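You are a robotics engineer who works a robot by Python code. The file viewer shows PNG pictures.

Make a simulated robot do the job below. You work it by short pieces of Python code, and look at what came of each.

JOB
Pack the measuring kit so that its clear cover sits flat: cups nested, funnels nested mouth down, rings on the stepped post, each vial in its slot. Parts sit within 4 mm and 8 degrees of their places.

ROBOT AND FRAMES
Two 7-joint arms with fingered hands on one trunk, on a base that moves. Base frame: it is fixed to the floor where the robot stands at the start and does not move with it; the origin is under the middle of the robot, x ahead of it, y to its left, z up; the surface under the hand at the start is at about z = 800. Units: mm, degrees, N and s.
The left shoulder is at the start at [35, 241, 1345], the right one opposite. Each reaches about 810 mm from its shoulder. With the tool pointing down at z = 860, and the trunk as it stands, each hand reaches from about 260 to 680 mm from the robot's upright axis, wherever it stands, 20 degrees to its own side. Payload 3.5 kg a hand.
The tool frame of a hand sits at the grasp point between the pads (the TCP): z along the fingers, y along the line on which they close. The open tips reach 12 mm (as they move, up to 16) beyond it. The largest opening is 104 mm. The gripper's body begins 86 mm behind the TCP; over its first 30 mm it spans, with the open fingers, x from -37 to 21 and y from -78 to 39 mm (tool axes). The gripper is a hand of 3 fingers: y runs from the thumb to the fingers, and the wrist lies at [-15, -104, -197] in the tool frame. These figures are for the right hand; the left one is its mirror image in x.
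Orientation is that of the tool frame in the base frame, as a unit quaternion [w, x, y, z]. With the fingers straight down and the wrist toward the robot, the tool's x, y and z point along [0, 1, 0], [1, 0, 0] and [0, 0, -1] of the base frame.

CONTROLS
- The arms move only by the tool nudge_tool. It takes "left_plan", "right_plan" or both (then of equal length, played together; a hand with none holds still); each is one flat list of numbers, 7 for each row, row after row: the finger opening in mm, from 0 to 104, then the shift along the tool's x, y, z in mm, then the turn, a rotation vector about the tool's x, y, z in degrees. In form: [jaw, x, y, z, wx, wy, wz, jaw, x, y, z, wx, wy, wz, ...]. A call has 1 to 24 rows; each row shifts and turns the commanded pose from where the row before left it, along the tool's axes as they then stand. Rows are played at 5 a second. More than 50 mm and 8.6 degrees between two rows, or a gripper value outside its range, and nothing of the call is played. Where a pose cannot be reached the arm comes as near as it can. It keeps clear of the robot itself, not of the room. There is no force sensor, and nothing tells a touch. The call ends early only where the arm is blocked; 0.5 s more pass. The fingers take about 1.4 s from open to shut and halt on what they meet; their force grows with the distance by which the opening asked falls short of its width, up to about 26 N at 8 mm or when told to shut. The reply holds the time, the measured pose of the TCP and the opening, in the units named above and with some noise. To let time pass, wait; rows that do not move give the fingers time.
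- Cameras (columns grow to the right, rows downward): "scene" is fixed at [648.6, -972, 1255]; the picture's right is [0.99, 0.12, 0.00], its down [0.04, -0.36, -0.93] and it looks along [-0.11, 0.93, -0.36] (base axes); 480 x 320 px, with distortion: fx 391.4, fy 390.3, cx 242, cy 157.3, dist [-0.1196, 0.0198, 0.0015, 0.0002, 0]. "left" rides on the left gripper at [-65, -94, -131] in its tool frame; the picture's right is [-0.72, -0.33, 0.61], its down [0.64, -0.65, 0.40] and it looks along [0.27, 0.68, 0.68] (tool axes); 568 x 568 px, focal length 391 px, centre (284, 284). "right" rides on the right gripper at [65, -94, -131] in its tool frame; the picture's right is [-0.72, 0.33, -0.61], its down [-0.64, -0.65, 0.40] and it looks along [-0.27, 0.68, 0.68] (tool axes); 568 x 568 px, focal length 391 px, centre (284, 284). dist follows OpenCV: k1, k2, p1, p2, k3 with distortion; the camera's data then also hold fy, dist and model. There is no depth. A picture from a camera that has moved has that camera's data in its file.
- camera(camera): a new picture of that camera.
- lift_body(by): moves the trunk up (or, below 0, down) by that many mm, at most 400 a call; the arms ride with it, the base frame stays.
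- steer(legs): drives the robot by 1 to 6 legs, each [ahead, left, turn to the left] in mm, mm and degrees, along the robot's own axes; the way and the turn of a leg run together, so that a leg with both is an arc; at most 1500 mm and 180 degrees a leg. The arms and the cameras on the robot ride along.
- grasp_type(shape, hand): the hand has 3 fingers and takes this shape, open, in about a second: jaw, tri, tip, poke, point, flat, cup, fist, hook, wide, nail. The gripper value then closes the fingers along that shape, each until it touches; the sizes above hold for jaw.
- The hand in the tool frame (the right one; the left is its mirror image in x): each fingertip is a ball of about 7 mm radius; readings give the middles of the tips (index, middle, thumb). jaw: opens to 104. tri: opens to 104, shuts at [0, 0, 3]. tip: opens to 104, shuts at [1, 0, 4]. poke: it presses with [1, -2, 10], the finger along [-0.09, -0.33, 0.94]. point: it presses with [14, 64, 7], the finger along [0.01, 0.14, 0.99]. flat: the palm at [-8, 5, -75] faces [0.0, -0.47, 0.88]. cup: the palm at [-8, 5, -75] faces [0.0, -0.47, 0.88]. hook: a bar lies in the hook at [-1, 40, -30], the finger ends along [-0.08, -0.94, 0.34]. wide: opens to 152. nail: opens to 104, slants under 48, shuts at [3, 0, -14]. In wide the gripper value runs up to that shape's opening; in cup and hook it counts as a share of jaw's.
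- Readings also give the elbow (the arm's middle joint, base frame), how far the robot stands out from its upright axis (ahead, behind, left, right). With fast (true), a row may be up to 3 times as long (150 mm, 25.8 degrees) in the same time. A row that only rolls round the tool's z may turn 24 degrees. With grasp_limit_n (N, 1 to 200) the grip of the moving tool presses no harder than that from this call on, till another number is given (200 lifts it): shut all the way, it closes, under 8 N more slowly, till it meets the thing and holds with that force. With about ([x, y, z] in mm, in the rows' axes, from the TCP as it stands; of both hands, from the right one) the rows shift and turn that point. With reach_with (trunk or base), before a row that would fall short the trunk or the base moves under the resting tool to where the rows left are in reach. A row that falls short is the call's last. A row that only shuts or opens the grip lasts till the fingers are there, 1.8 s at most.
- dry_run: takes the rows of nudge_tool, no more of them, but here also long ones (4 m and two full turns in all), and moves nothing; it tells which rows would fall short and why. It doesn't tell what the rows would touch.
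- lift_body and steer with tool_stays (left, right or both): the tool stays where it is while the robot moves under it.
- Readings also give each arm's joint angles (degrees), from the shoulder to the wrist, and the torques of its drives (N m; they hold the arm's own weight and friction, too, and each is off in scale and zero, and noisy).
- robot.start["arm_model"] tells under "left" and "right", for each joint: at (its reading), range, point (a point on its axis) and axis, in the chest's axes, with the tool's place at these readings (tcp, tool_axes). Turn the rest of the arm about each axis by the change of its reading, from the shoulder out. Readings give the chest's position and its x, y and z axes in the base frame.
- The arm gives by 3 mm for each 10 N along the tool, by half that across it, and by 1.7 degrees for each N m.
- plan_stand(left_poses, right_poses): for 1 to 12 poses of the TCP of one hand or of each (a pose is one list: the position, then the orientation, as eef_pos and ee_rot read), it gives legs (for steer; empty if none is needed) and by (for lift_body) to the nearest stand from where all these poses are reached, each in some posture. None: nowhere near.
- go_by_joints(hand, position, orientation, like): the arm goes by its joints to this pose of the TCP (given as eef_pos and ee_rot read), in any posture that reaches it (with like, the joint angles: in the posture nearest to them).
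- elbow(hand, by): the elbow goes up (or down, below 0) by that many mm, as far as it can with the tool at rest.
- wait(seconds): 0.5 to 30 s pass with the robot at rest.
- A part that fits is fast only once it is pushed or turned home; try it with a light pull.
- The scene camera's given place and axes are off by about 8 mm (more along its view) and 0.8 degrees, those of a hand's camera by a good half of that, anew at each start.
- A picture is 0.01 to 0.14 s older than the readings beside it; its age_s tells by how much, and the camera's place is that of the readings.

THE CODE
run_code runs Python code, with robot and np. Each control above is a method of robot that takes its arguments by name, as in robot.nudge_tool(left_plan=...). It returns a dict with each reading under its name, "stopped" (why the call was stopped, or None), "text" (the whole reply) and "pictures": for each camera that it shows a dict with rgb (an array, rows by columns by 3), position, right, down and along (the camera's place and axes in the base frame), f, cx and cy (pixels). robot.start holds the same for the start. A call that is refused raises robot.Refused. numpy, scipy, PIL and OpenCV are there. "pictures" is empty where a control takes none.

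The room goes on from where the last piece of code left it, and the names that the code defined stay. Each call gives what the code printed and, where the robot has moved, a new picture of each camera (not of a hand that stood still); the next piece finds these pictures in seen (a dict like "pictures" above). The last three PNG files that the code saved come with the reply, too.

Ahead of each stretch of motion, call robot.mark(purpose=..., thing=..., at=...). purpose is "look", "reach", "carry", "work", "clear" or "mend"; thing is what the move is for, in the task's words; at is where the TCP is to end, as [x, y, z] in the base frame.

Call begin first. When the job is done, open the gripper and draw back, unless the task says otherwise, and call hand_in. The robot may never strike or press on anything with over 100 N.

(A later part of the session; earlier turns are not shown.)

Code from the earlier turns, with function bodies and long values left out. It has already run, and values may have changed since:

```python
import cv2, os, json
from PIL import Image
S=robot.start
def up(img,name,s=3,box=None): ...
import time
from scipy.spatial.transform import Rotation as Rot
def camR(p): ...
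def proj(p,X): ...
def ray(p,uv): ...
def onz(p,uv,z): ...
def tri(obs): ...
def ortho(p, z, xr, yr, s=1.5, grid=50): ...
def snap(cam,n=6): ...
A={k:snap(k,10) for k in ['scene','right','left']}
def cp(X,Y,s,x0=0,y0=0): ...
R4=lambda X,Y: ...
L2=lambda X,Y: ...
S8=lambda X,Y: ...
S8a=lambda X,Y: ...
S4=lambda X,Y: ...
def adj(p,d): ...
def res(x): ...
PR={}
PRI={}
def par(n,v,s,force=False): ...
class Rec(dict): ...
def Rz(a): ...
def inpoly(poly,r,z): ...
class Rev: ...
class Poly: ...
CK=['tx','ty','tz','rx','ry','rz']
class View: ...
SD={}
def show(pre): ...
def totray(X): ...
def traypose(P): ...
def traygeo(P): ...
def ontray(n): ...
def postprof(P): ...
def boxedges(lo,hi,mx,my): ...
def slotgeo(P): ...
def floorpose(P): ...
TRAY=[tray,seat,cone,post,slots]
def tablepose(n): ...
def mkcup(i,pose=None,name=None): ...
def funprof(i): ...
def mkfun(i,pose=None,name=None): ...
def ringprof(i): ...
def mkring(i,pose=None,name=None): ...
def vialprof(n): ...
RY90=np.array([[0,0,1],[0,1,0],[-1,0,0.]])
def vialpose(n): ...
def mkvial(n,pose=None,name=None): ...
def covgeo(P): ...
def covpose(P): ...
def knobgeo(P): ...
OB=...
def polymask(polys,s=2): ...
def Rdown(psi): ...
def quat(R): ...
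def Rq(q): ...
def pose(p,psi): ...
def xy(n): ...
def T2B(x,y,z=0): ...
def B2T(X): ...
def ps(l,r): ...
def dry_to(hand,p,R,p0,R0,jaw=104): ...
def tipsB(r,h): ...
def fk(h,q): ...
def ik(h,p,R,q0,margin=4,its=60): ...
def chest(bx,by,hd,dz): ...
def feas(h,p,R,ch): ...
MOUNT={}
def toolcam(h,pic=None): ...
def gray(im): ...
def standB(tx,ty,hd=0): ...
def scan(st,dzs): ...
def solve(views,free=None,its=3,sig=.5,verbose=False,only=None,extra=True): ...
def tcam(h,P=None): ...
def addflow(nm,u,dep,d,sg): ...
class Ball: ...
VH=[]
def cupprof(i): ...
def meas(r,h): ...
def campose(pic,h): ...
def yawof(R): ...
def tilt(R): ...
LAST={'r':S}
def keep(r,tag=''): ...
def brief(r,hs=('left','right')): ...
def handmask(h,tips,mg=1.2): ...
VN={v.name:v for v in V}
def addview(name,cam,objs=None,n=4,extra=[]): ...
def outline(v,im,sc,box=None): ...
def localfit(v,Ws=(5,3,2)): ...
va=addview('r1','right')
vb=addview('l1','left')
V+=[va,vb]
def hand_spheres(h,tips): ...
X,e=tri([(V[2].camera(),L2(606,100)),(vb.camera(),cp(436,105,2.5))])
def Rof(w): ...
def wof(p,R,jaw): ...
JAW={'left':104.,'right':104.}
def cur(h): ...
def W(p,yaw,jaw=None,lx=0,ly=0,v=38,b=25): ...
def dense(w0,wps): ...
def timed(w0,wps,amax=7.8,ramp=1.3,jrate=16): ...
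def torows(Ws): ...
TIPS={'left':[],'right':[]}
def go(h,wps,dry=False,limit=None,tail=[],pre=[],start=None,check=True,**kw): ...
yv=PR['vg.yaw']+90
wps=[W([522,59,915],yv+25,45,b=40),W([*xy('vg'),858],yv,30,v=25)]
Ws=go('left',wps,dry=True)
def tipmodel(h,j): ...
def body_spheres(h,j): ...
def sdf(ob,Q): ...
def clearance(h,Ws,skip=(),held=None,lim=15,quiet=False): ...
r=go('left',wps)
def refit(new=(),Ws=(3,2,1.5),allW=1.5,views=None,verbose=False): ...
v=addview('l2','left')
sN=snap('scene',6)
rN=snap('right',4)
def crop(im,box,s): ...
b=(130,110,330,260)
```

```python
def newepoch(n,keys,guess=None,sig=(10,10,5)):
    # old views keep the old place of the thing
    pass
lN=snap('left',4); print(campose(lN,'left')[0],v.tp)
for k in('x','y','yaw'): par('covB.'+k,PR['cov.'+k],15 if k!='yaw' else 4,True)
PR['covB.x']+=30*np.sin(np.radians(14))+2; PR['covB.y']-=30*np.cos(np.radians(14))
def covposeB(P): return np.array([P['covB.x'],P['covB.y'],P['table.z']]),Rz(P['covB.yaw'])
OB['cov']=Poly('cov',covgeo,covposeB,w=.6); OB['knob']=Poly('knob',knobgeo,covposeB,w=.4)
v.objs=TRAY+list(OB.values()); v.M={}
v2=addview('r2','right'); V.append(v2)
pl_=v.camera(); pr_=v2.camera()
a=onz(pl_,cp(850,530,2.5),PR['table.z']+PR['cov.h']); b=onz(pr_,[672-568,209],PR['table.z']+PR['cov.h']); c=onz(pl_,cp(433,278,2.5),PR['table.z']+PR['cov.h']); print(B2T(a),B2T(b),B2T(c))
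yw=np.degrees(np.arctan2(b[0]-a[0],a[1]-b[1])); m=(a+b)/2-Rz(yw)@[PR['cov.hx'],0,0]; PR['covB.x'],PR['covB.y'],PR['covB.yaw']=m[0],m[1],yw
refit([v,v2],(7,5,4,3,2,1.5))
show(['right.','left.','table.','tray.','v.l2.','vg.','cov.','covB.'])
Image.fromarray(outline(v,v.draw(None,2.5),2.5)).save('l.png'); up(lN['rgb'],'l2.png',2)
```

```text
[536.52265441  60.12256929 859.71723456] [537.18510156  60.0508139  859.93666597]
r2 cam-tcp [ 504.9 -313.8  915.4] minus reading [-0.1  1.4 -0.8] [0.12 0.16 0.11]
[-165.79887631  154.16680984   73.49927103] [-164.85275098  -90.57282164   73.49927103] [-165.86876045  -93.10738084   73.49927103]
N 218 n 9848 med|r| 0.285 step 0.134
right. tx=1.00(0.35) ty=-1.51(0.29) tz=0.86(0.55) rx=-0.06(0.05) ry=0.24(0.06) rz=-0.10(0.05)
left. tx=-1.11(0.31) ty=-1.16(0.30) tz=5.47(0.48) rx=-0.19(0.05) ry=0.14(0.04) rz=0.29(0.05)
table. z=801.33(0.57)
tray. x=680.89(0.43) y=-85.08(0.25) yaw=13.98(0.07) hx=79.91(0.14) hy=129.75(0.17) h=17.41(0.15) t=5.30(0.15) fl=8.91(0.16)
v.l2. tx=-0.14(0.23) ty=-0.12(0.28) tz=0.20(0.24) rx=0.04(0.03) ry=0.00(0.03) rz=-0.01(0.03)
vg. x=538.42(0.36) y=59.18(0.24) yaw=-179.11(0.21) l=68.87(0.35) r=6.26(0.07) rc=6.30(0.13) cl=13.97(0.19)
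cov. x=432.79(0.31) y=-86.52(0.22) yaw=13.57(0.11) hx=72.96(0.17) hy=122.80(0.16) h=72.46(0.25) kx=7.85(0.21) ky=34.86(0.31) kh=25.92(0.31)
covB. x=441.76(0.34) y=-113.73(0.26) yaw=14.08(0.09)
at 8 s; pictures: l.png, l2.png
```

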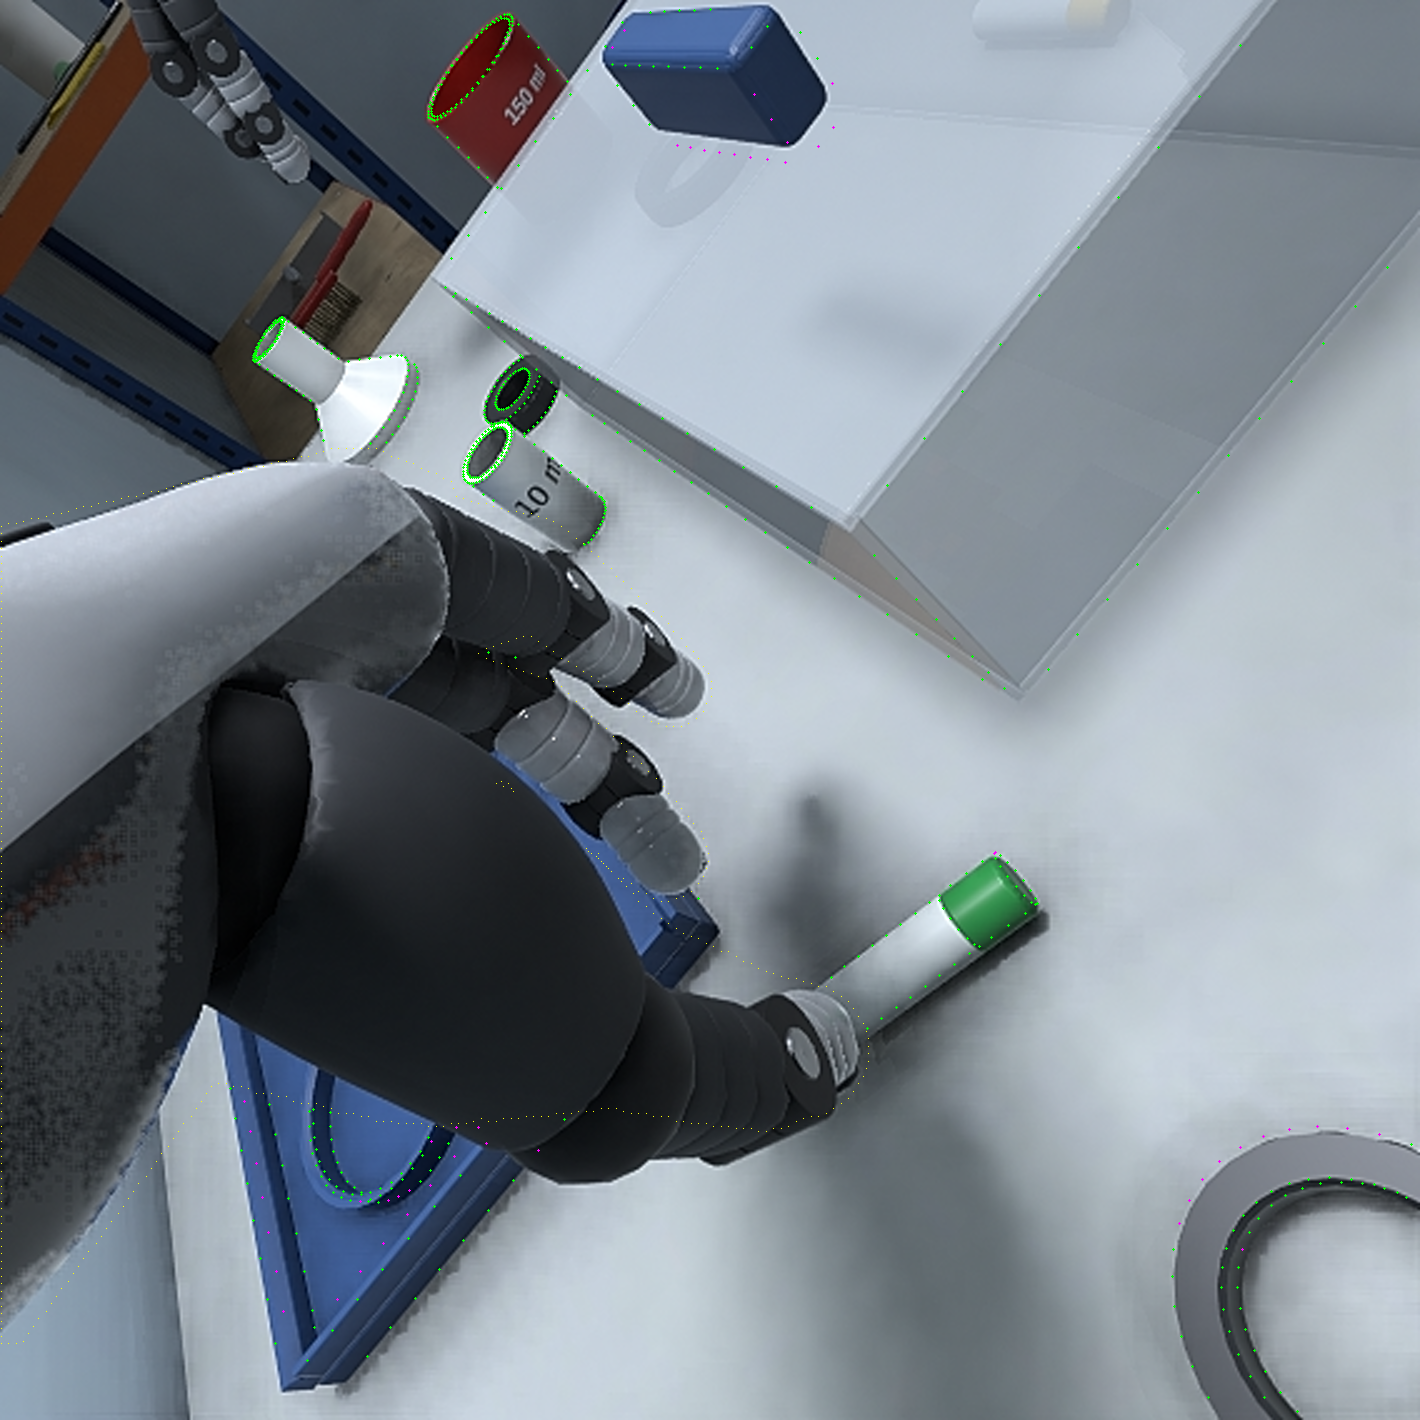

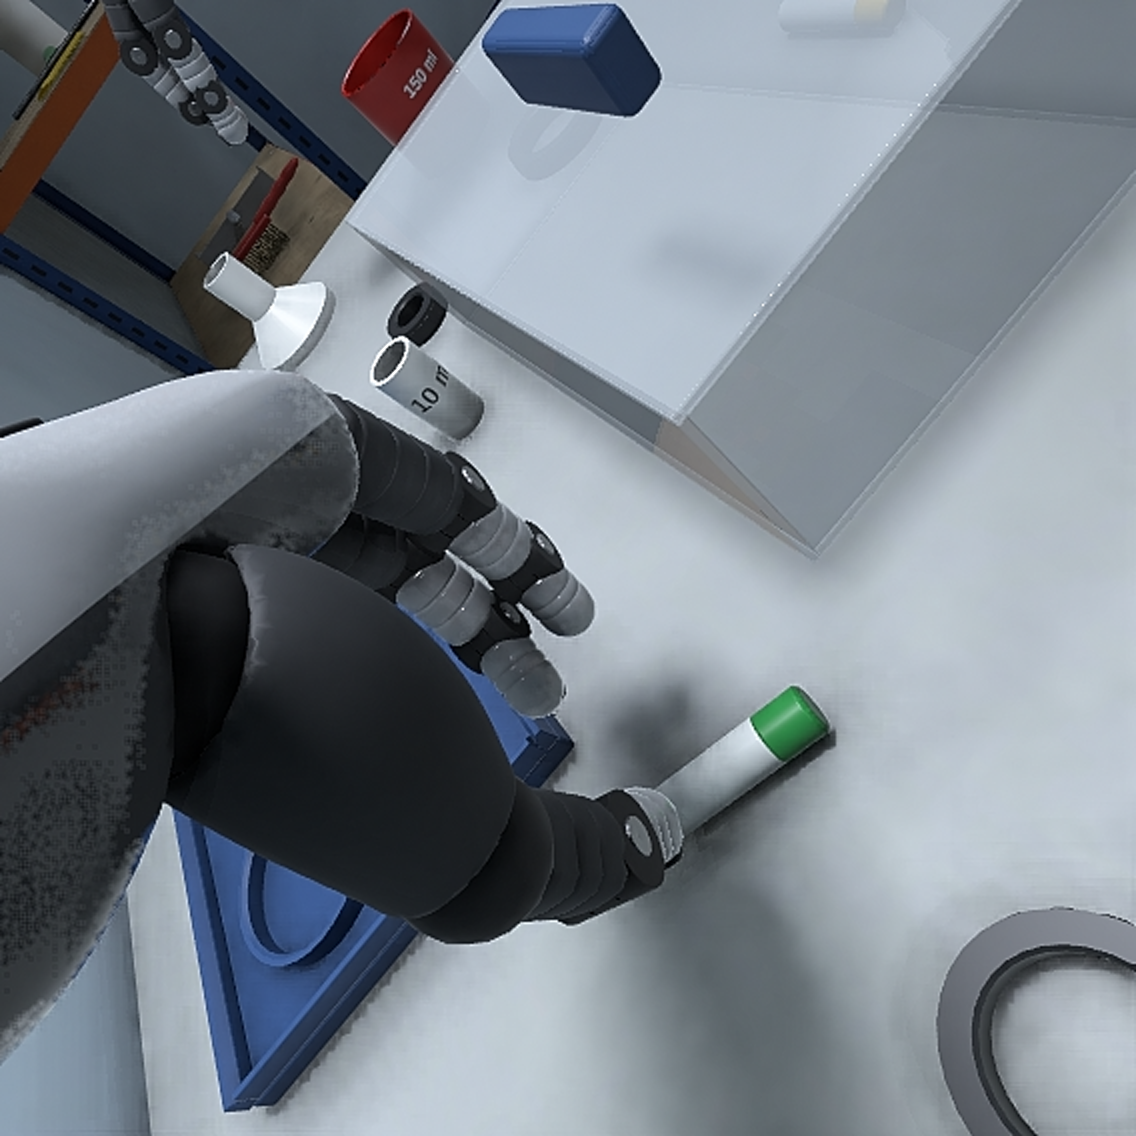

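```python
np.set_printoptions(suppress=True,linewidth=200)
r=keep(robot.wait(seconds=0.5)); print(r['clock'],r['left_fingertips'],r['left_gripper_width'],r['left_eef_pos'],cur('left')[0])
lN=snap('left',2); up(lN['rgb'],'l2.png',3,(100,150,450,480))
```

```text
8.1 [[-5.8, 22.6, 4.7], [10.9, 21.9, 3.5], [0.2, -22.2, 2.6]] 30.4 [536.4, 58.3, 859.6] [536.63316216  60.12953341 859.71762775]
at 8 s; pictures: scene, left, l2.png
```

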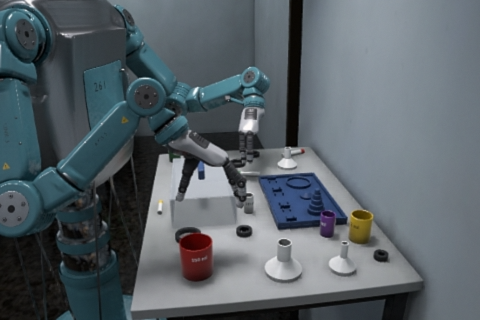

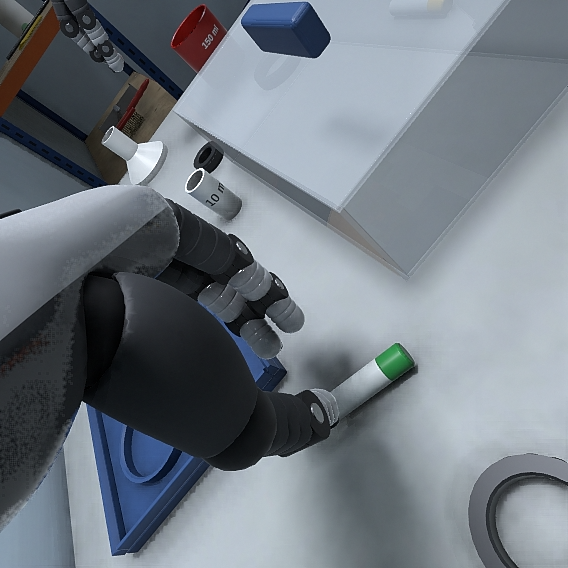

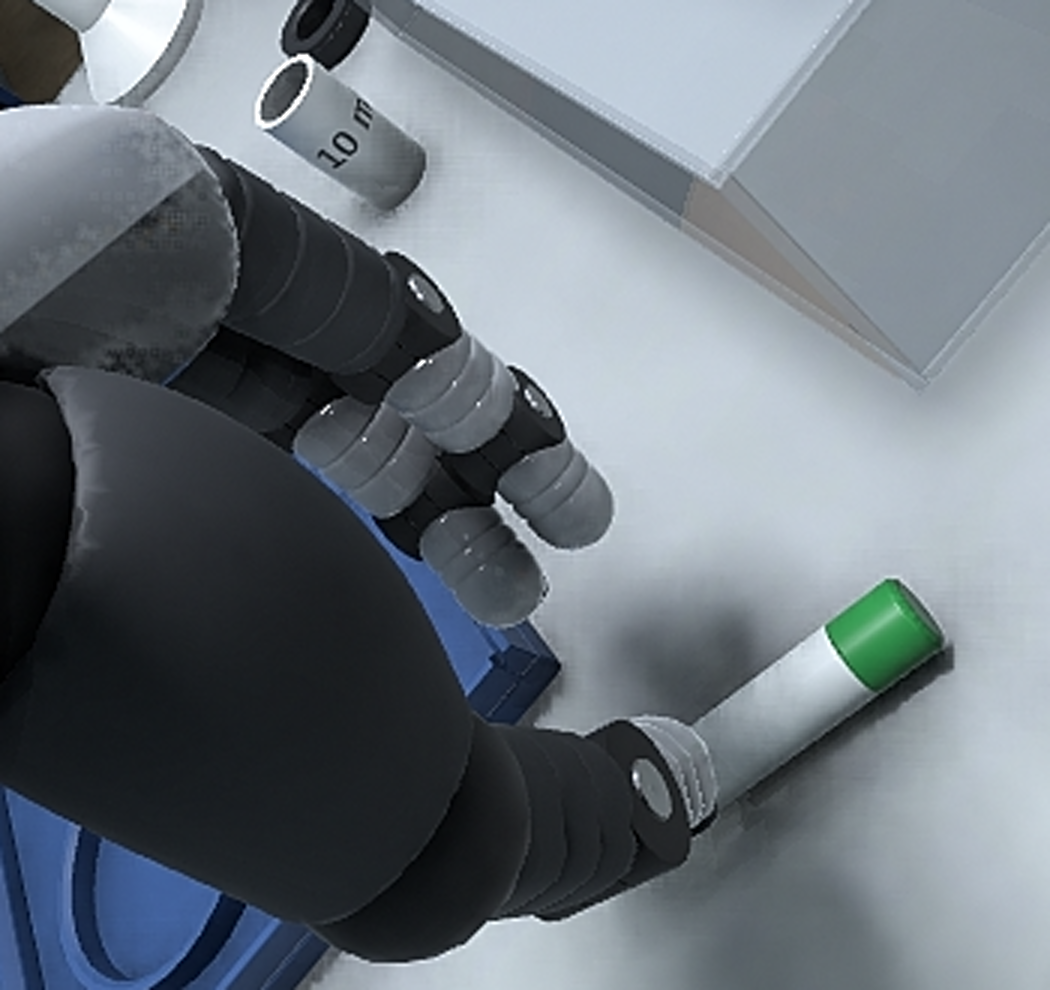

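```python
def freefit(v):
    ks=[f'v.{v.name}.{k}' for k in CK]; old={k:(PR[k],PRI[k]) for k in ks}
    for k in ks: PRI[k]=(0,5 if '.t' in k else 1)
    for W_ in(2.5,2,1.5): v.measure(W_); solve([v],free=lambda k:k in ks,its=2,extra=False)
    c=v.camera(); tc=tcam(v.cam); R=camR(c).T@camR(tc); p=c['position']-R@tc['position']
    for k in ks: PR[k],PRI[k]=old[k]
    return p,R
for nm in('r1','r2','l1','l2'):
    v=VN[nm]; p,R=freefit(v); pm,Rm=meas(v.r,v.cam)
    print(nm,'fit-cam',(p-v.tp).round(2),np.degrees(Rot.from_matrix(R@v.tR.T).as_rotvec()).round(2),'fit-reading',(p-pm).round(2),np.degrees(Rot.from_matrix(R@Rm.T).as_rotvec()).round(2))
print(r['right_eef_pos'],r['right_ee_rot'],cur('right')[0], r['left_ee_rot'],quat(cur('left')[1]))
```

```text
r1 fit-cam [0.55 0.08 0.08] [ 0.08 -0.02  0.08] fit-reading [-0.7  -0.37  0.95] [0.05 0.12 0.07]
r2 fit-cam [-0.16 -1.47 -0.84] [-0.15 -0.1  -0.1 ] fit-reading [-0.3  -0.1  -1.59] [-0.02  0.06  0.01]
l1 fit-cam [0.6  0.07 0.72] [ 0.14 -0.07 -0.07] fit-reading [ 0.23 -0.35  0.53] [-0.05  0.05  0.16]
l2 fit-cam [ 0.1  -0.45 -0.13] [-0.06  0.06 -0.03] fit-reading [ 0.49  1.3  -0.09] [-0.01  0.02  0.05]
[505.0, -315.2, 916.2] [0.0, 0.708, 0.706, 0.001] [ 504.86865481 -313.82271769  915.45022995] [-0.002, 1.0, 0.008, -0.001] [-0.0020912600748873634, 0.9999488179180929, 0.009788010261955407, -0.0014775082468881583]
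at 8 s; pictures: none, as the robot has not moved
```

```python
def drytips(h,row):
    t=robot.dry_run(**{h+'_plan':row})['text']; return np.array(json.loads(t.split('(base frame): ')[1].split('\n')[0]))
def cmdpose(h):
    tp=np.array(LAST['r'][h+'_fingertips']); p,R=meas(LAST['r'],h); E=[]
    for i in range(5):
        d=np.array([.2,.2,.2])*i+np.array([0,.07,.13]); E.append((drytips(h,[JAW[h],*map(float,d),0,0,0])-(tp+d)@R.T).mean(0))
    return np.mean(E,0)
t0=time.time()
for h in('left','right'): print(h,cmdpose(h).round(2),meas(LAST['r'],h)[0],cur(h)[0].round(1))
print(time.time()-t0, Ws[-1], wof(*campose(vb.pic,'left'),0)[:3], vb.r['left_eef_pos'])
```

```text
left [537.58  59.25 857.97] [536.4  58.3 859.6] [536.6  60.1 859.7]
right [ 504.7  -314.92  915.24] [ 505.  -315.2  916.2] [ 504.9 -313.8  915.5]
3.8082051277160645 [537.00902028  58.74135155 858.         -89.12034445   0.           0.          30.        ] [463.03408162  58.58406217 957.61267827] [463.4, 59.0, 957.8]
at 8 s; pictures: scene
```

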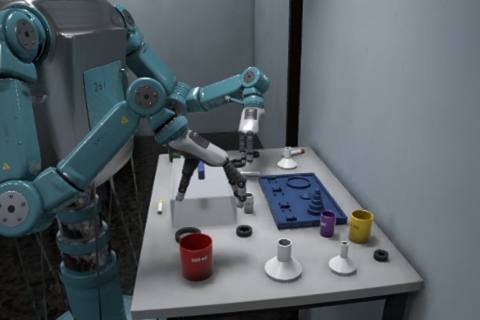

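```python
def tipmodel(h,j):
    sg=1 if h=='right' else -1; u=j/104; bow=4*u*(1-u)
    return np.array([[6*sg,7.5+50.5*u,4.2-1.2*u+1*bow],[-11*sg,7+52*u,3.8],[0,-7.5-51.5*u,2.7]])
CMD={}
def sync(h):
    p=cmdpose(h); c=[drytips(h,[JAW[h],*d,0,0,0]).mean(0) for d in([0,0,0],[2000,0,0],[0,2000,0])]
    x=(c[1]-c[0])/2000; y=(c[2]-c[0])/2000; U,_,Vt=np.linalg.svd(np.stack([x,y,np.cross(x,y)],1)); CMD[h]=wof(p,U@Vt,JAW[h]); print('cmd',h,CMD[h].round(2))
def est(h,pic=None):
    pc,Rc=campose(pic or robot.camera(camera=h)['pictures'][h],h); pm,Rm=meas(LAST['r'],h)
    return (pc+pm)/2, Rot.from_matrix(np.array([Rc,Rm])).mean().as_matrix()
def recentre(v):
    pm,Rm=meas(v.r,v.cam); p=(v.tp+pm)/2; R=Rot.from_matrix(np.array([v.tR,Rm])).mean().as_matrix()
    v.pic=dict(v.pic); v.pic['position']=p+R@MOUNT[v.cam][0]; v.pic['right'],v.pic['down'],v.pic['along']=MOUNT[v.cam][1]@R.T
    for k,sg in zip(CK,[.55,.55,.55,.08,.08,.08]): PRI[f'v.{v.name}.{k}']=(0,sg)
for nm,h in(('r0','right'),('l0','left')): VN[nm].r=S; VN[nm].tp,VN[nm].tR=campose(A[h],h)
for v in V:
    if v.cam!='scene': recentre(v)
def addview(name,cam,objs=None,n=4,extra=[]):
    pic=snap(cam,n); r=LAST['r']
    v=View(name,pic,(TRAY+list(OB.values()) if objs is None else objs)+extra,None if cam=='scene' else handmask(cam,r[cam+'_fingertips']))
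    v.r={k:x for k,x in r.items() if k!='pictures'}; VN[name]=v
    if cam!='scene': v.tp,v.tR=campose(pic,cam); recentre(v); v.cmd=CMD[cam].copy() if cam in CMD else None
    return v
def toolpose(v,P=None):
    c=v.camera(P); tc=tcam(v.cam,P); R=camR(c).T@camR(tc); return c['position']-R@tc['position'],R
def go(h,wps,dry=False,limit=None,tail=[],pre=[],skip=(),held=None,minclear=None,**kw):
    w0=CMD[h].copy(); w0[6]=pre[-1] if pre else JAW[h]
    Ws=timed(w0,wps,**kw) if wps else np.array([w0])
    rows=[[float(j),0,0,0,0,0,0] for j in pre]+torows(Ws)+[[float(j),0,0,0,0,0,0] for j in tail]
    if wps:
        Wc=Ws.copy()
        if JAW[h]==0 and not pre: Wc[:,6]=LAST['r'][h+'_gripper_width']
        cl=clearance(h,Wc,skip,held)
        if minclear is not None and min(c[0] for k,c in cl.items() if k!='table')<minclear and not dry: raise RuntimeError('too close, not played')
        t=robot.dry_run(**{h+'_plan':sum(rows[:24],[])})['text'].split('\n')[0]
        if len(rows)>24:
            t+=' | '+robot.dry_run(**{h+'_plan':sum(torows(Ws[np.unique(np.linspace(0,len(Ws)-1,20).round().astype(int))]),[])})['text'].split('\n')[0]
        if dry or 'fall short' in t:
            print('DRY',len(rows),t)
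            if not dry: raise RuntimeError('not played')
    if dry: return Ws
    n=len(rows); parts=[rows] if n<=24 else [rows[:n//2],rows[n//2:]]
    for part in parts:
        k={h+'_plan':sum(part,[])}
        if limit: k['grasp_limit_n']=limit
        r=keep(robot.nudge_tool(**k),h); JAW[h]=part[-1][0]
        if r['stopped']: break
    CMD[h]=Ws[-1].copy(); CMD[h][6]=JAW[h]
    if r['stopped']: sync(h)
    p,R=est(h); w=wof(p,R,r[h+'_gripper_width']); TIPS[h].append((JAW[h],r[h+'_gripper_width'],r[h+'_fingertips']))
    print(h,n,'rows; at',w.round(1),'err',(w-Ws[-1])[:6].round(2),'tips',r[h+'_fingertips'],'q',r[h+'_joint angles'],'elbT',B2T(r[h+'_elbow']).round(0),'chest',r['chest position'],'t',r['clock'])
    return r
sync('left'); sync('right')
for v in V: v.measure(2)
solve(V+VH,its=2)
for v in V: v.measure(1.5)
solve(V+VH,its=2,verbose=True)
show(['right.','left.','table.','tray.','v.l2.','vg.'])
def trackerr(v):
    p,R=toolpose(v); return (wof(p,R,0)-v.cmd)[:6]
VN['l2'].cmd=CMD['left'].copy(); e=trackerr(VN['l2']); print('track',e.round(2))
yv=PR['vg.yaw']+90; tgt=np.array([*xy('vg'),PR['table.z']+12.4])-Rdown(yv)@[2.5,0,0]; print(tgt)
r=go('left',[W(tgt-e[:3]*[1,1,0]+[0,0,12],yv,26,v=22,b=8),W(tgt-e[:3],yv,26,v=8)],skip=('vg',))
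```

```text
Traceback (most recent call last):
  File "code23", line 54, in <module>
    sync('left'); sync('right')
    ~~~~^^^^^^^^
  File "code23", line 7, in sync
    p=cmdpose(h); c=[drytips(h,[JAW[h],*d,0,0,0]).mean(0) for d in([0,0,0],[2000,0,0],[0,2000,0])]
                     ~~~~~~~^^^^^^^^^^^^^^^^^^^^^
  File "code22", line 3, in drytips
    t=robot.dry_run(**{h+'_plan':row})['text']; return np.array(json.loads(t.split('(base frame): ')[1].split('\n')[0]))
      ~~~~~~~~~~~~~^^^^^^^^^^^^^^^^^^^
Refused: 2000 is not a number from -1500 to 1500
at 8 s; pictures: scene
```

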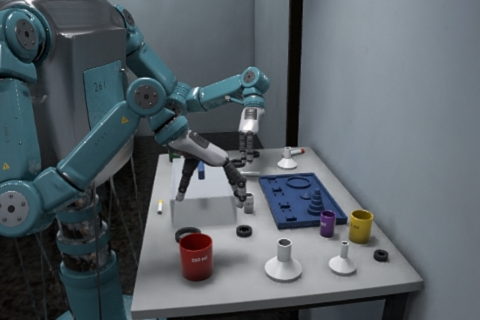

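```python
def sync(h):
    p=cmdpose(h); c=[drytips(h,[JAW[h],*d,0,0,0]).mean(0) for d in([0,0,0],[1000,0,0],[0,1000,0])]
    x=(c[1]-c[0])/1000; y=(c[2]-c[0])/1000; U,_,Vt=np.linalg.svd(np.stack([x,y,np.cross(x,y)],1)); CMD[h]=wof(p,U@Vt,JAW[h]); print('cmd',h,CMD[h].round(2))
sync('left'); sync('right')
for v in V: v.measure(2)
solve(V+VH,its=2)
for v in V: v.measure(1.5)
solve(V+VH,its=2,verbose=True)
show(['right.','left.','table.','tray.','v.l2.','vg.'])
def trackerr(v):
    p,R=toolpose(v); return (wof(p,R,0)-v.cmd)[:6]
VN['l2'].cmd=CMD['left'].copy(); e=trackerr(VN['l2']); print('track',e.round(2))
yv=PR['vg.yaw']+90; tgt=np.array([*xy('vg'),PR['table.z']+12.4])-Rdown(yv)@[2.5,0,0]; print(tgt)
e=e[:3]*[1,1,.6]
r=go('left',[W(tgt-e+[0,0,12],yv,26,v=22,b=8),W(tgt-e,yv,26,v=8)],skip=('vg',))
v=addview('l3','left'); V.append(v); refit([v],(4,3,2,1.5)); print(toolpose(v)[0],trackerr(v).round(2)); show(['left.','table.','vg.'])
Image.fromarray(outline(v,v.draw(None,2.5),2.5)).save('l.png')
```

```text
cmd left [537.58  59.25 857.97 -89.25   0.34  -0.23  30.  ]
cmd right [ 504.7  -314.92  915.24   -0.11    0.06   -0.    104.  ]
N 218 n 10117 med|r| 0.258 step 0.179
right. tx=0.91(0.38) ty=-1.60(0.32) tz=0.28(0.73) rx=-0.10(0.06) ry=0.25(0.07) rz=-0.21(0.07)
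left. tx=-1.00(0.35) ty=-1.42(0.33) tz=4.81(0.68) rx=-0.27(0.06) ry=0.14(0.06) rz=0.24(0.07)
table. z=801.54(0.74)
tray. x=680.49(0.64) y=-84.86(0.37) yaw=14.01(0.08) hx=79.89(0.16) hy=129.72(0.21) h=17.41(0.16) t=5.27(0.14) fl=8.70(0.16)
v.l2. tx=0.06(0.38) ty=-0.08(0.48) tz=0.55(0.38) rx=0.03(0.05) ry=-0.02(0.06) rz=-0.04(0.05)
vg. x=537.81(0.53) y=59.41(0.35) yaw=-179.06(0.22) l=68.62(0.37) r=6.48(0.08) rc=6.59(0.11) cl=13.77(0.18)
track [-0.56 -0.56  1.61  0.11 -0.13 -0.01]
[535.31320262  59.36392699 813.94445605]
clear: {'table': (-0.2, 'row 4.0 s23')}
left 4 rows; at [535.5  60.  812.8 -89.    0.2  -0.2  23.8] err [-0.36  0.07 -0.17  0.01  0.18 -0.18] tips [[-5.5, 20.4, 4.1], [11.4, 20.0, 3.7], [-0.3, -21.1, 3.1]] q [29.7, 20.2, -19.2, 87.5, 60.8, -90.1, -67.2] elbT [-310.  406.  165.] chest [124.6, -100.6, 1224.7] t 9.4
N 224 n 10828 med|r| 0.257 step 0.076
[535.24251597  59.83261249 812.72016372] [-0.63 -0.09 -0.26 -0.04  0.2  -0.24]
left. tx=-1.08(0.33) ty=-1.44(0.32) tz=4.95(0.62) rx=-0.27(0.05) ry=0.16(0.05) rz=0.23(0.06)
table. z=801.41(0.65)
vg. x=538.04(0.45) y=59.45(0.33) yaw=-178.95(0.20) l=68.71(0.35) r=6.39(0.07) rc=6.45(0.10) cl=13.87(0.14)
at 9 s; pictures: scene, left, l.png
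```

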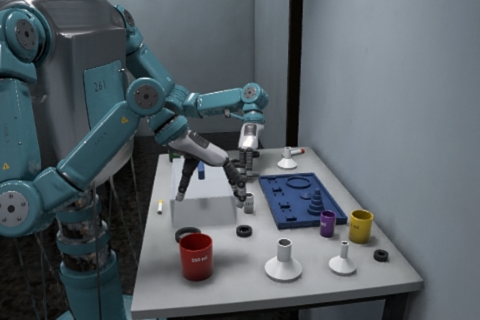

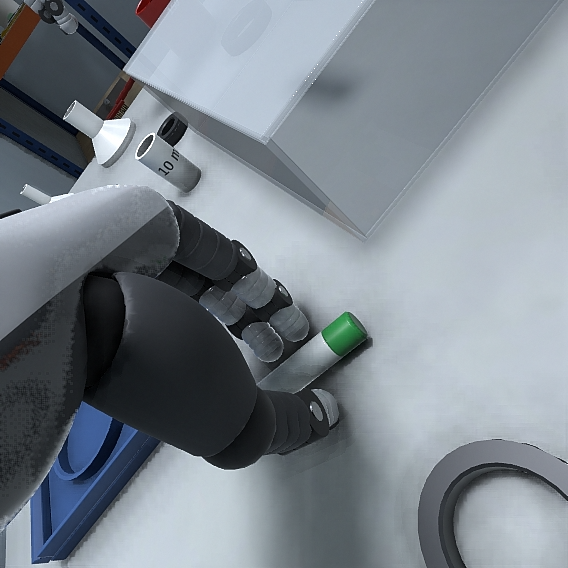

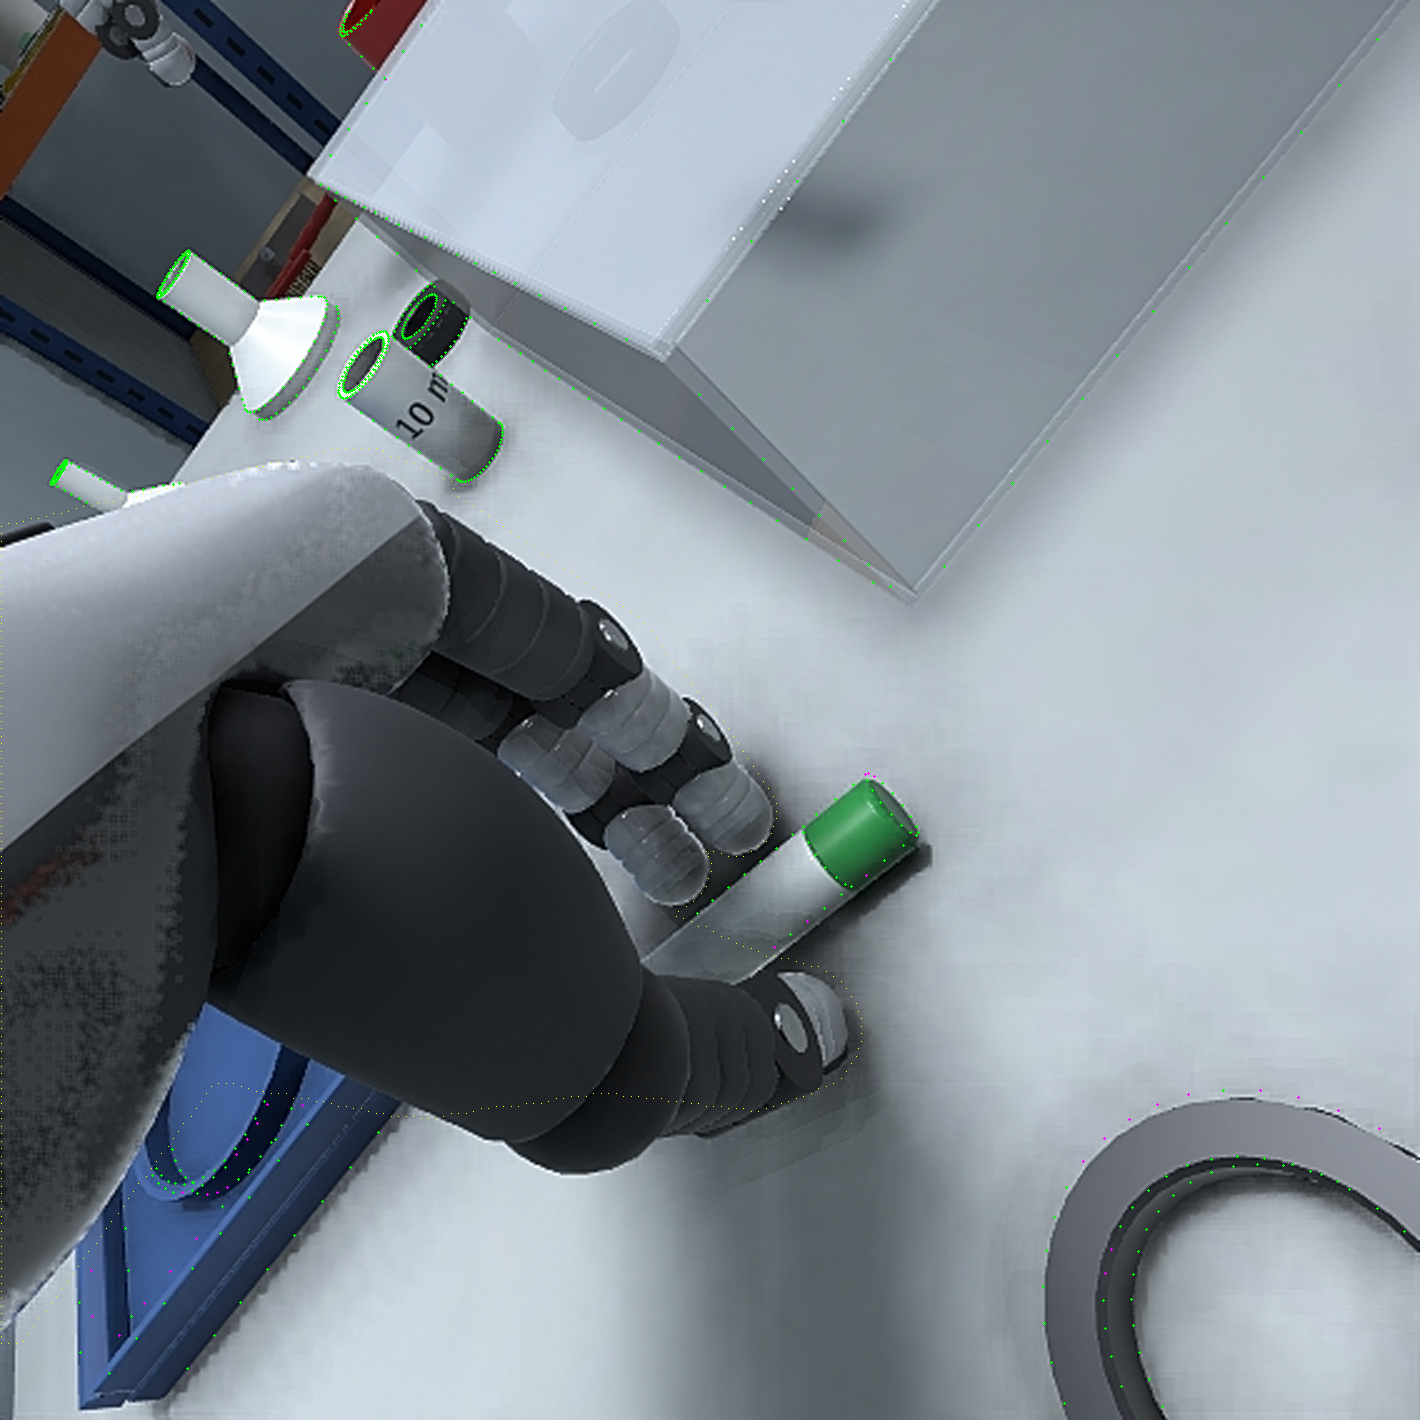

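```python
r=go('left',[],tail=[0],limit=8)
print(r['left_gripper_width'])
pic=snap('left',3); up(pic['rgb'],'l.png',4,(180,230,420,480))
```

```text
left 1 rows; at [535.8  60.1 812.7 -89.    0.2  -0.2   8.4] err [-0.05  0.2  -0.3   0.04  0.19 -0.18] tips [[-6.2, 10.2, 5.4], [10.8, 11.1, 4.9], [-0.5, -13.5, 3.7]] q [29.7, 20.2, -19.2, 87.5, 60.8, -90.1, -67.1] elbT [-310.  406.  165.] chest [124.8, -100.5, 1224.7] t 10.5
8.4
at 11 s; pictures: scene, left, l.png
```

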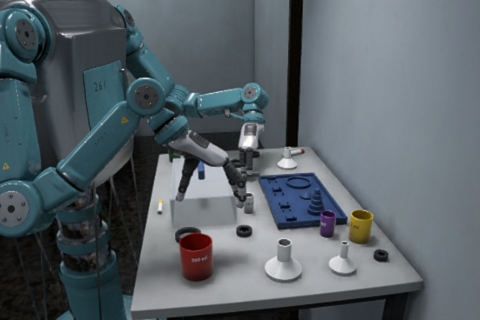

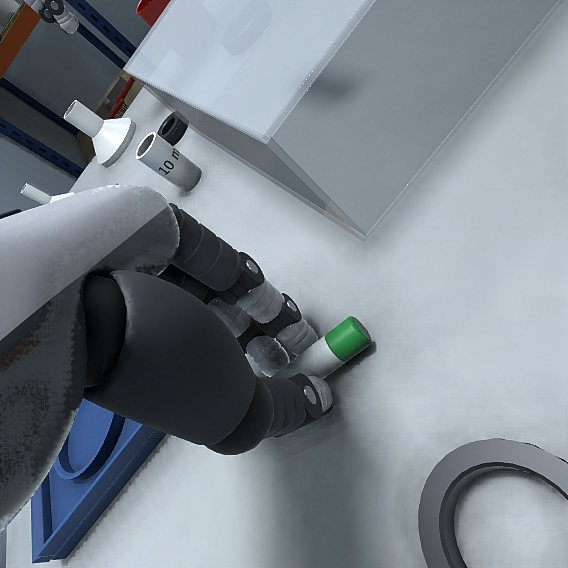

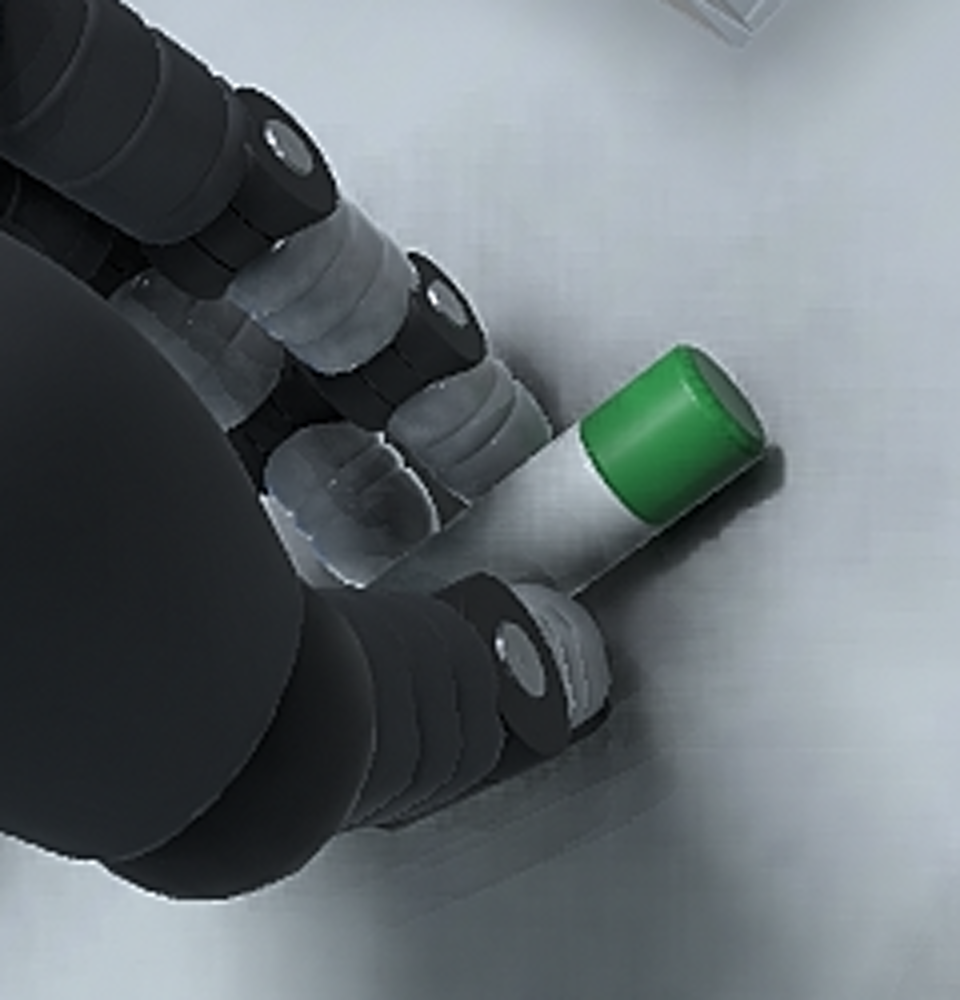

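```python
def slotB(i,z=0):
    return T2B(PR['slot.x'],(PR[f'slot.s{i}']+PR[f'slot.s{i+1}'])/2,PR['tray.fl']+z)
def rod(c,ax,l,r): return np.array([[*(np.array(c)+np.array(ax)*t),r] for t in np.linspace(-l/2+r,l/2-r,8)])
held=rod([2.7,-1.2,5],[1,0,0],69,6.4); OB.pop('vg')
ty=PR['tray.yaw']; c=CMD['left']; t=slotB(0,6.4+15)-Rdown(ty)@[2.7,-1.2,5]
robot.mark(purpose='carry',thing='green vial',at=list(map(float,t-[0,0,14])))
r=go('left',[W(c[:3]+[0,0,42],c[3]+4,v=16,b=22),W(t+[0,0,18],ty-4,v=36,b=14),W(t,ty,v=14)],held=held,minclear=-1)
HV={}
def heldfit(v,ob,keys,Ws=(6,4,3,2,1.5),occ=[]):
    tv=View('h'+v.name,toolcam(v.cam,v.pic),[ob]+occ,v.mask,cam=v.cam); tv.noise=False
    for W_ in Ws: tv.measure(W_); solve([tv],free=lambda k:k in keys,its=2,extra=False)
    HV[v.name]=tv; print('held',' '.join(f"{k}={PR[k]:.2f}({SD.get(k,0):.2f})" for k in keys)); return tv
def heldvial(n,c,sgn,sig=(1.5,.7,.7,2,2)):
    ks=[f'h.{n}.{k}' for k in('x','y','z','a','b')]
    for k,v,s in zip(ks,[*c,0,0],sig): par(k,v,s,True)
    def ps(P): return np.array([P[k] for k in ks[:3]]),Rot.from_euler('zy',[P[ks[3]],P[ks[4]]],degrees=True).as_matrix()@Rz(0 if sgn>0 else 180)@RY90
    return mkvial(n,ps,'held'),ks
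def asworld(v,ob):
    p,R=toolpose(v); o,Ro=ob.pose(PR); import copy; q=copy.copy(ob); q.pose=lambda P,o=p+R@o,Rw=R@Ro:(o,Rw); q.w=0; return q
v=addview('l4','left'); ho,ks=heldvial('vg',[2.7,-1.2,5],-1); tv=heldfit(v,ho,ks); v.objs=v.objs+[asworld(v,ho)]
V.append(v); refit([v],(4,3,2,1.5)); print('track',trackerr(v).round(2))
def heldT(v,ob):
    p,R=toolpose(v); o,Ro=ob.pose(PR); return B2T(p+R@o),(Rz(PR['tray.yaw']).T@R@Ro)[:,2]
print(heldT(v,ho),B2T(slotB(0)))
def both(v,tv,sc=4,box=None,name='l.png'):
    box=box or ((150,180,480,510) if v.cam=='left' else (88,180,418,510))
    a=v.draw(None,sc,box); b=tv.draw(None,sc,box); m=(b==(0,255,0)).all(-1); a[m]=(255,0,0); Image.fromarray(a).save(name)
both(v,tv)
```

```text
clear: {'tray': (14.7, 'row 16.0 s79'), 'slots': (8.9, 'row 16.0 s95'), 'table': (0.2, 'row 0.0 s23')}
left 16 rows; at [620.4 -24.5 836.4  14.3  -0.   -0.    8.2] err [ 0.55 -0.47 -0.23  0.29 -0.05 -0.02] tips [[-6.1, 9.7, 4.2], [10.8, 11.1, 4.9], [-1.4, -14.5, 3.3]] q [36.5, 5.5, -42.6, 89.6, -6.4, -87.3, 55.1] elbT [-296.  316.  173.] chest [124.7, -100.5, 1224.9] t 14.2
held h.vg.x=2.37(0.20) h.vg.y=-1.41(0.46) h.vg.z=4.88(0.60) h.vg.a=0.50(0.83) h.vg.b=0.66(0.88)
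N 230 n 11205 med|r| 0.255 step 0.146
track [ 0.35 -0.1  -0.4   0.29  0.01 -0.  ]
(array([-45.54412683,  76.10842404,  30.08431082]), array([-0.0035883 , -0.99992656, -0.01157563])) [-45.58070462  76.35900071   8.86553908]
at 14 s; pictures: scene, left, l.png
```

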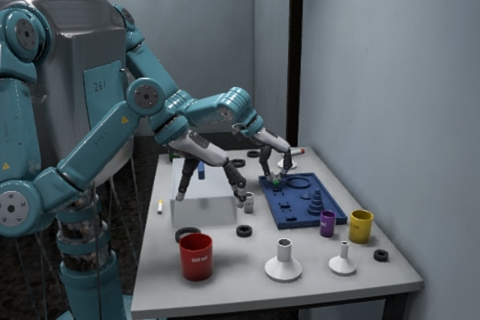

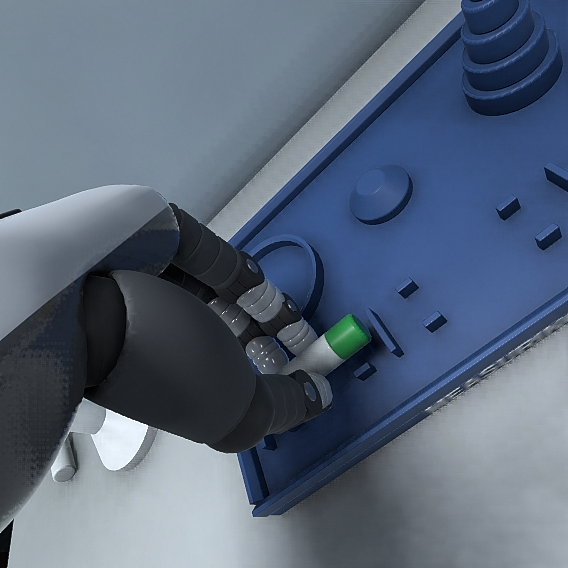

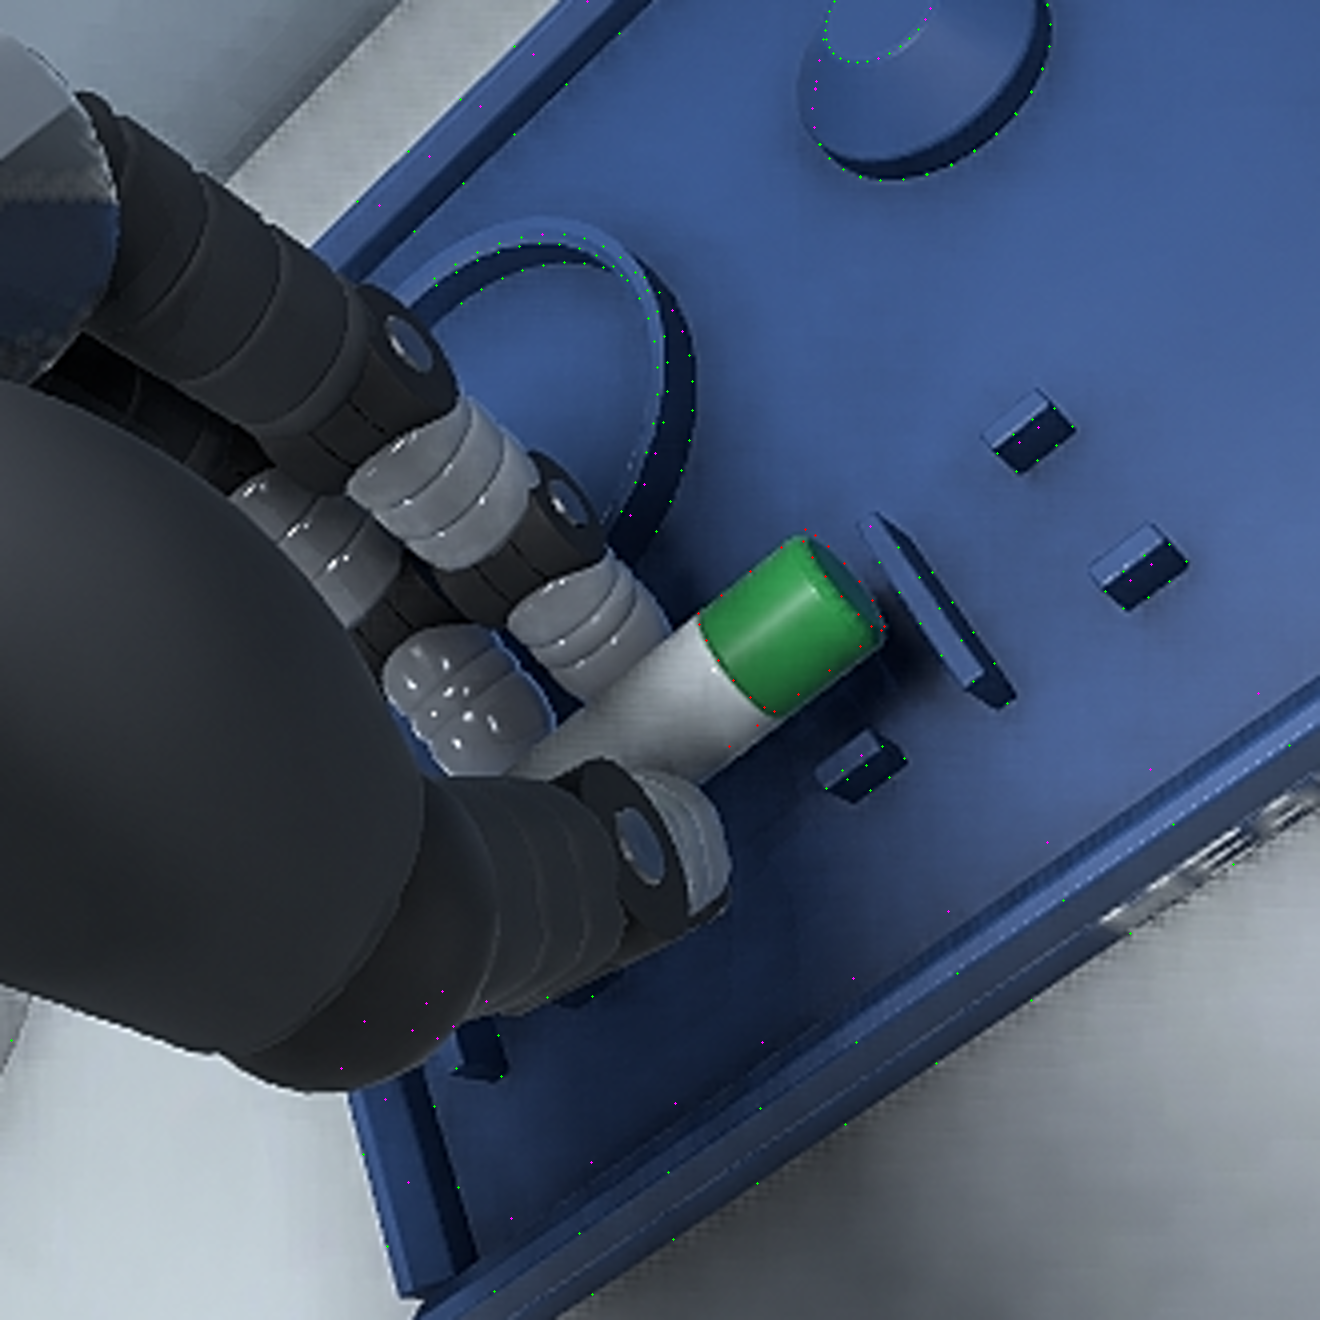

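```python
def placecmd(v,ob,goalB):
    # command that brings the held thing's origin to goalB, same orientation
    p,R=toolpose(v); o,_=ob.pose(PR); return v.cmd[:3]+(goalB-(p+R@o))
c=CMD['left']; t=placecmd(v,ho,slotB(0,6.4+.8))
r=go('left',[W(t,c[3]-.2,v=6)],held=held)
robot.mark(purpose='clear',thing='green vial',at=list(map(float,t+[0,0,40])))
r=go('left',[],tail=[21])
pic=snap('left',3); up(pic['rgb'],'l.png',4,(180,230,420,480))
```

```text
clear: {'tray': (1.1, 'row 4.0 s88'), 'seat': (7.6, 'row 4.0 s39'), 'slots': (1.2, 'row 4.0 s95'), 'table': (10.0, 'row 4.0 s88')}
left 4 rows; at [620.3 -24.1 823.6  14.2  -0.    0.    6.7] err [ 0.54 -0.35  0.97  0.38 -0.02  0.  ] tips [[-6.1, 9.7, 4.2], [10.8, 11.1, 4.9], [-1.7, -12.7, 3.4]] q [35.7, 5.5, -42.9, 88.0, -7.0, -85.1, 55.6] elbT [-301.  314.  169.] chest [125.0, -100.5, 1224.9] t 15.2
left 1 rows; at [619.6 -24.2 823.3  14.1  -0.   -0.   18.6] err [-0.16 -0.45  0.64  0.32 -0.01 -0.01] tips [[-6.4, 18.4, 4.7], [10.6, 17.7, 3.6], [-0.6, -19.1, 3.2]] q [35.6, 5.5, -42.9, 88.1, -6.9, -85.1, 55.6] elbT [-302.  316.  169.] chest [124.7, -100.5, 1224.9] t 16.5
at 17 s; pictures: scene, left, l.png
```

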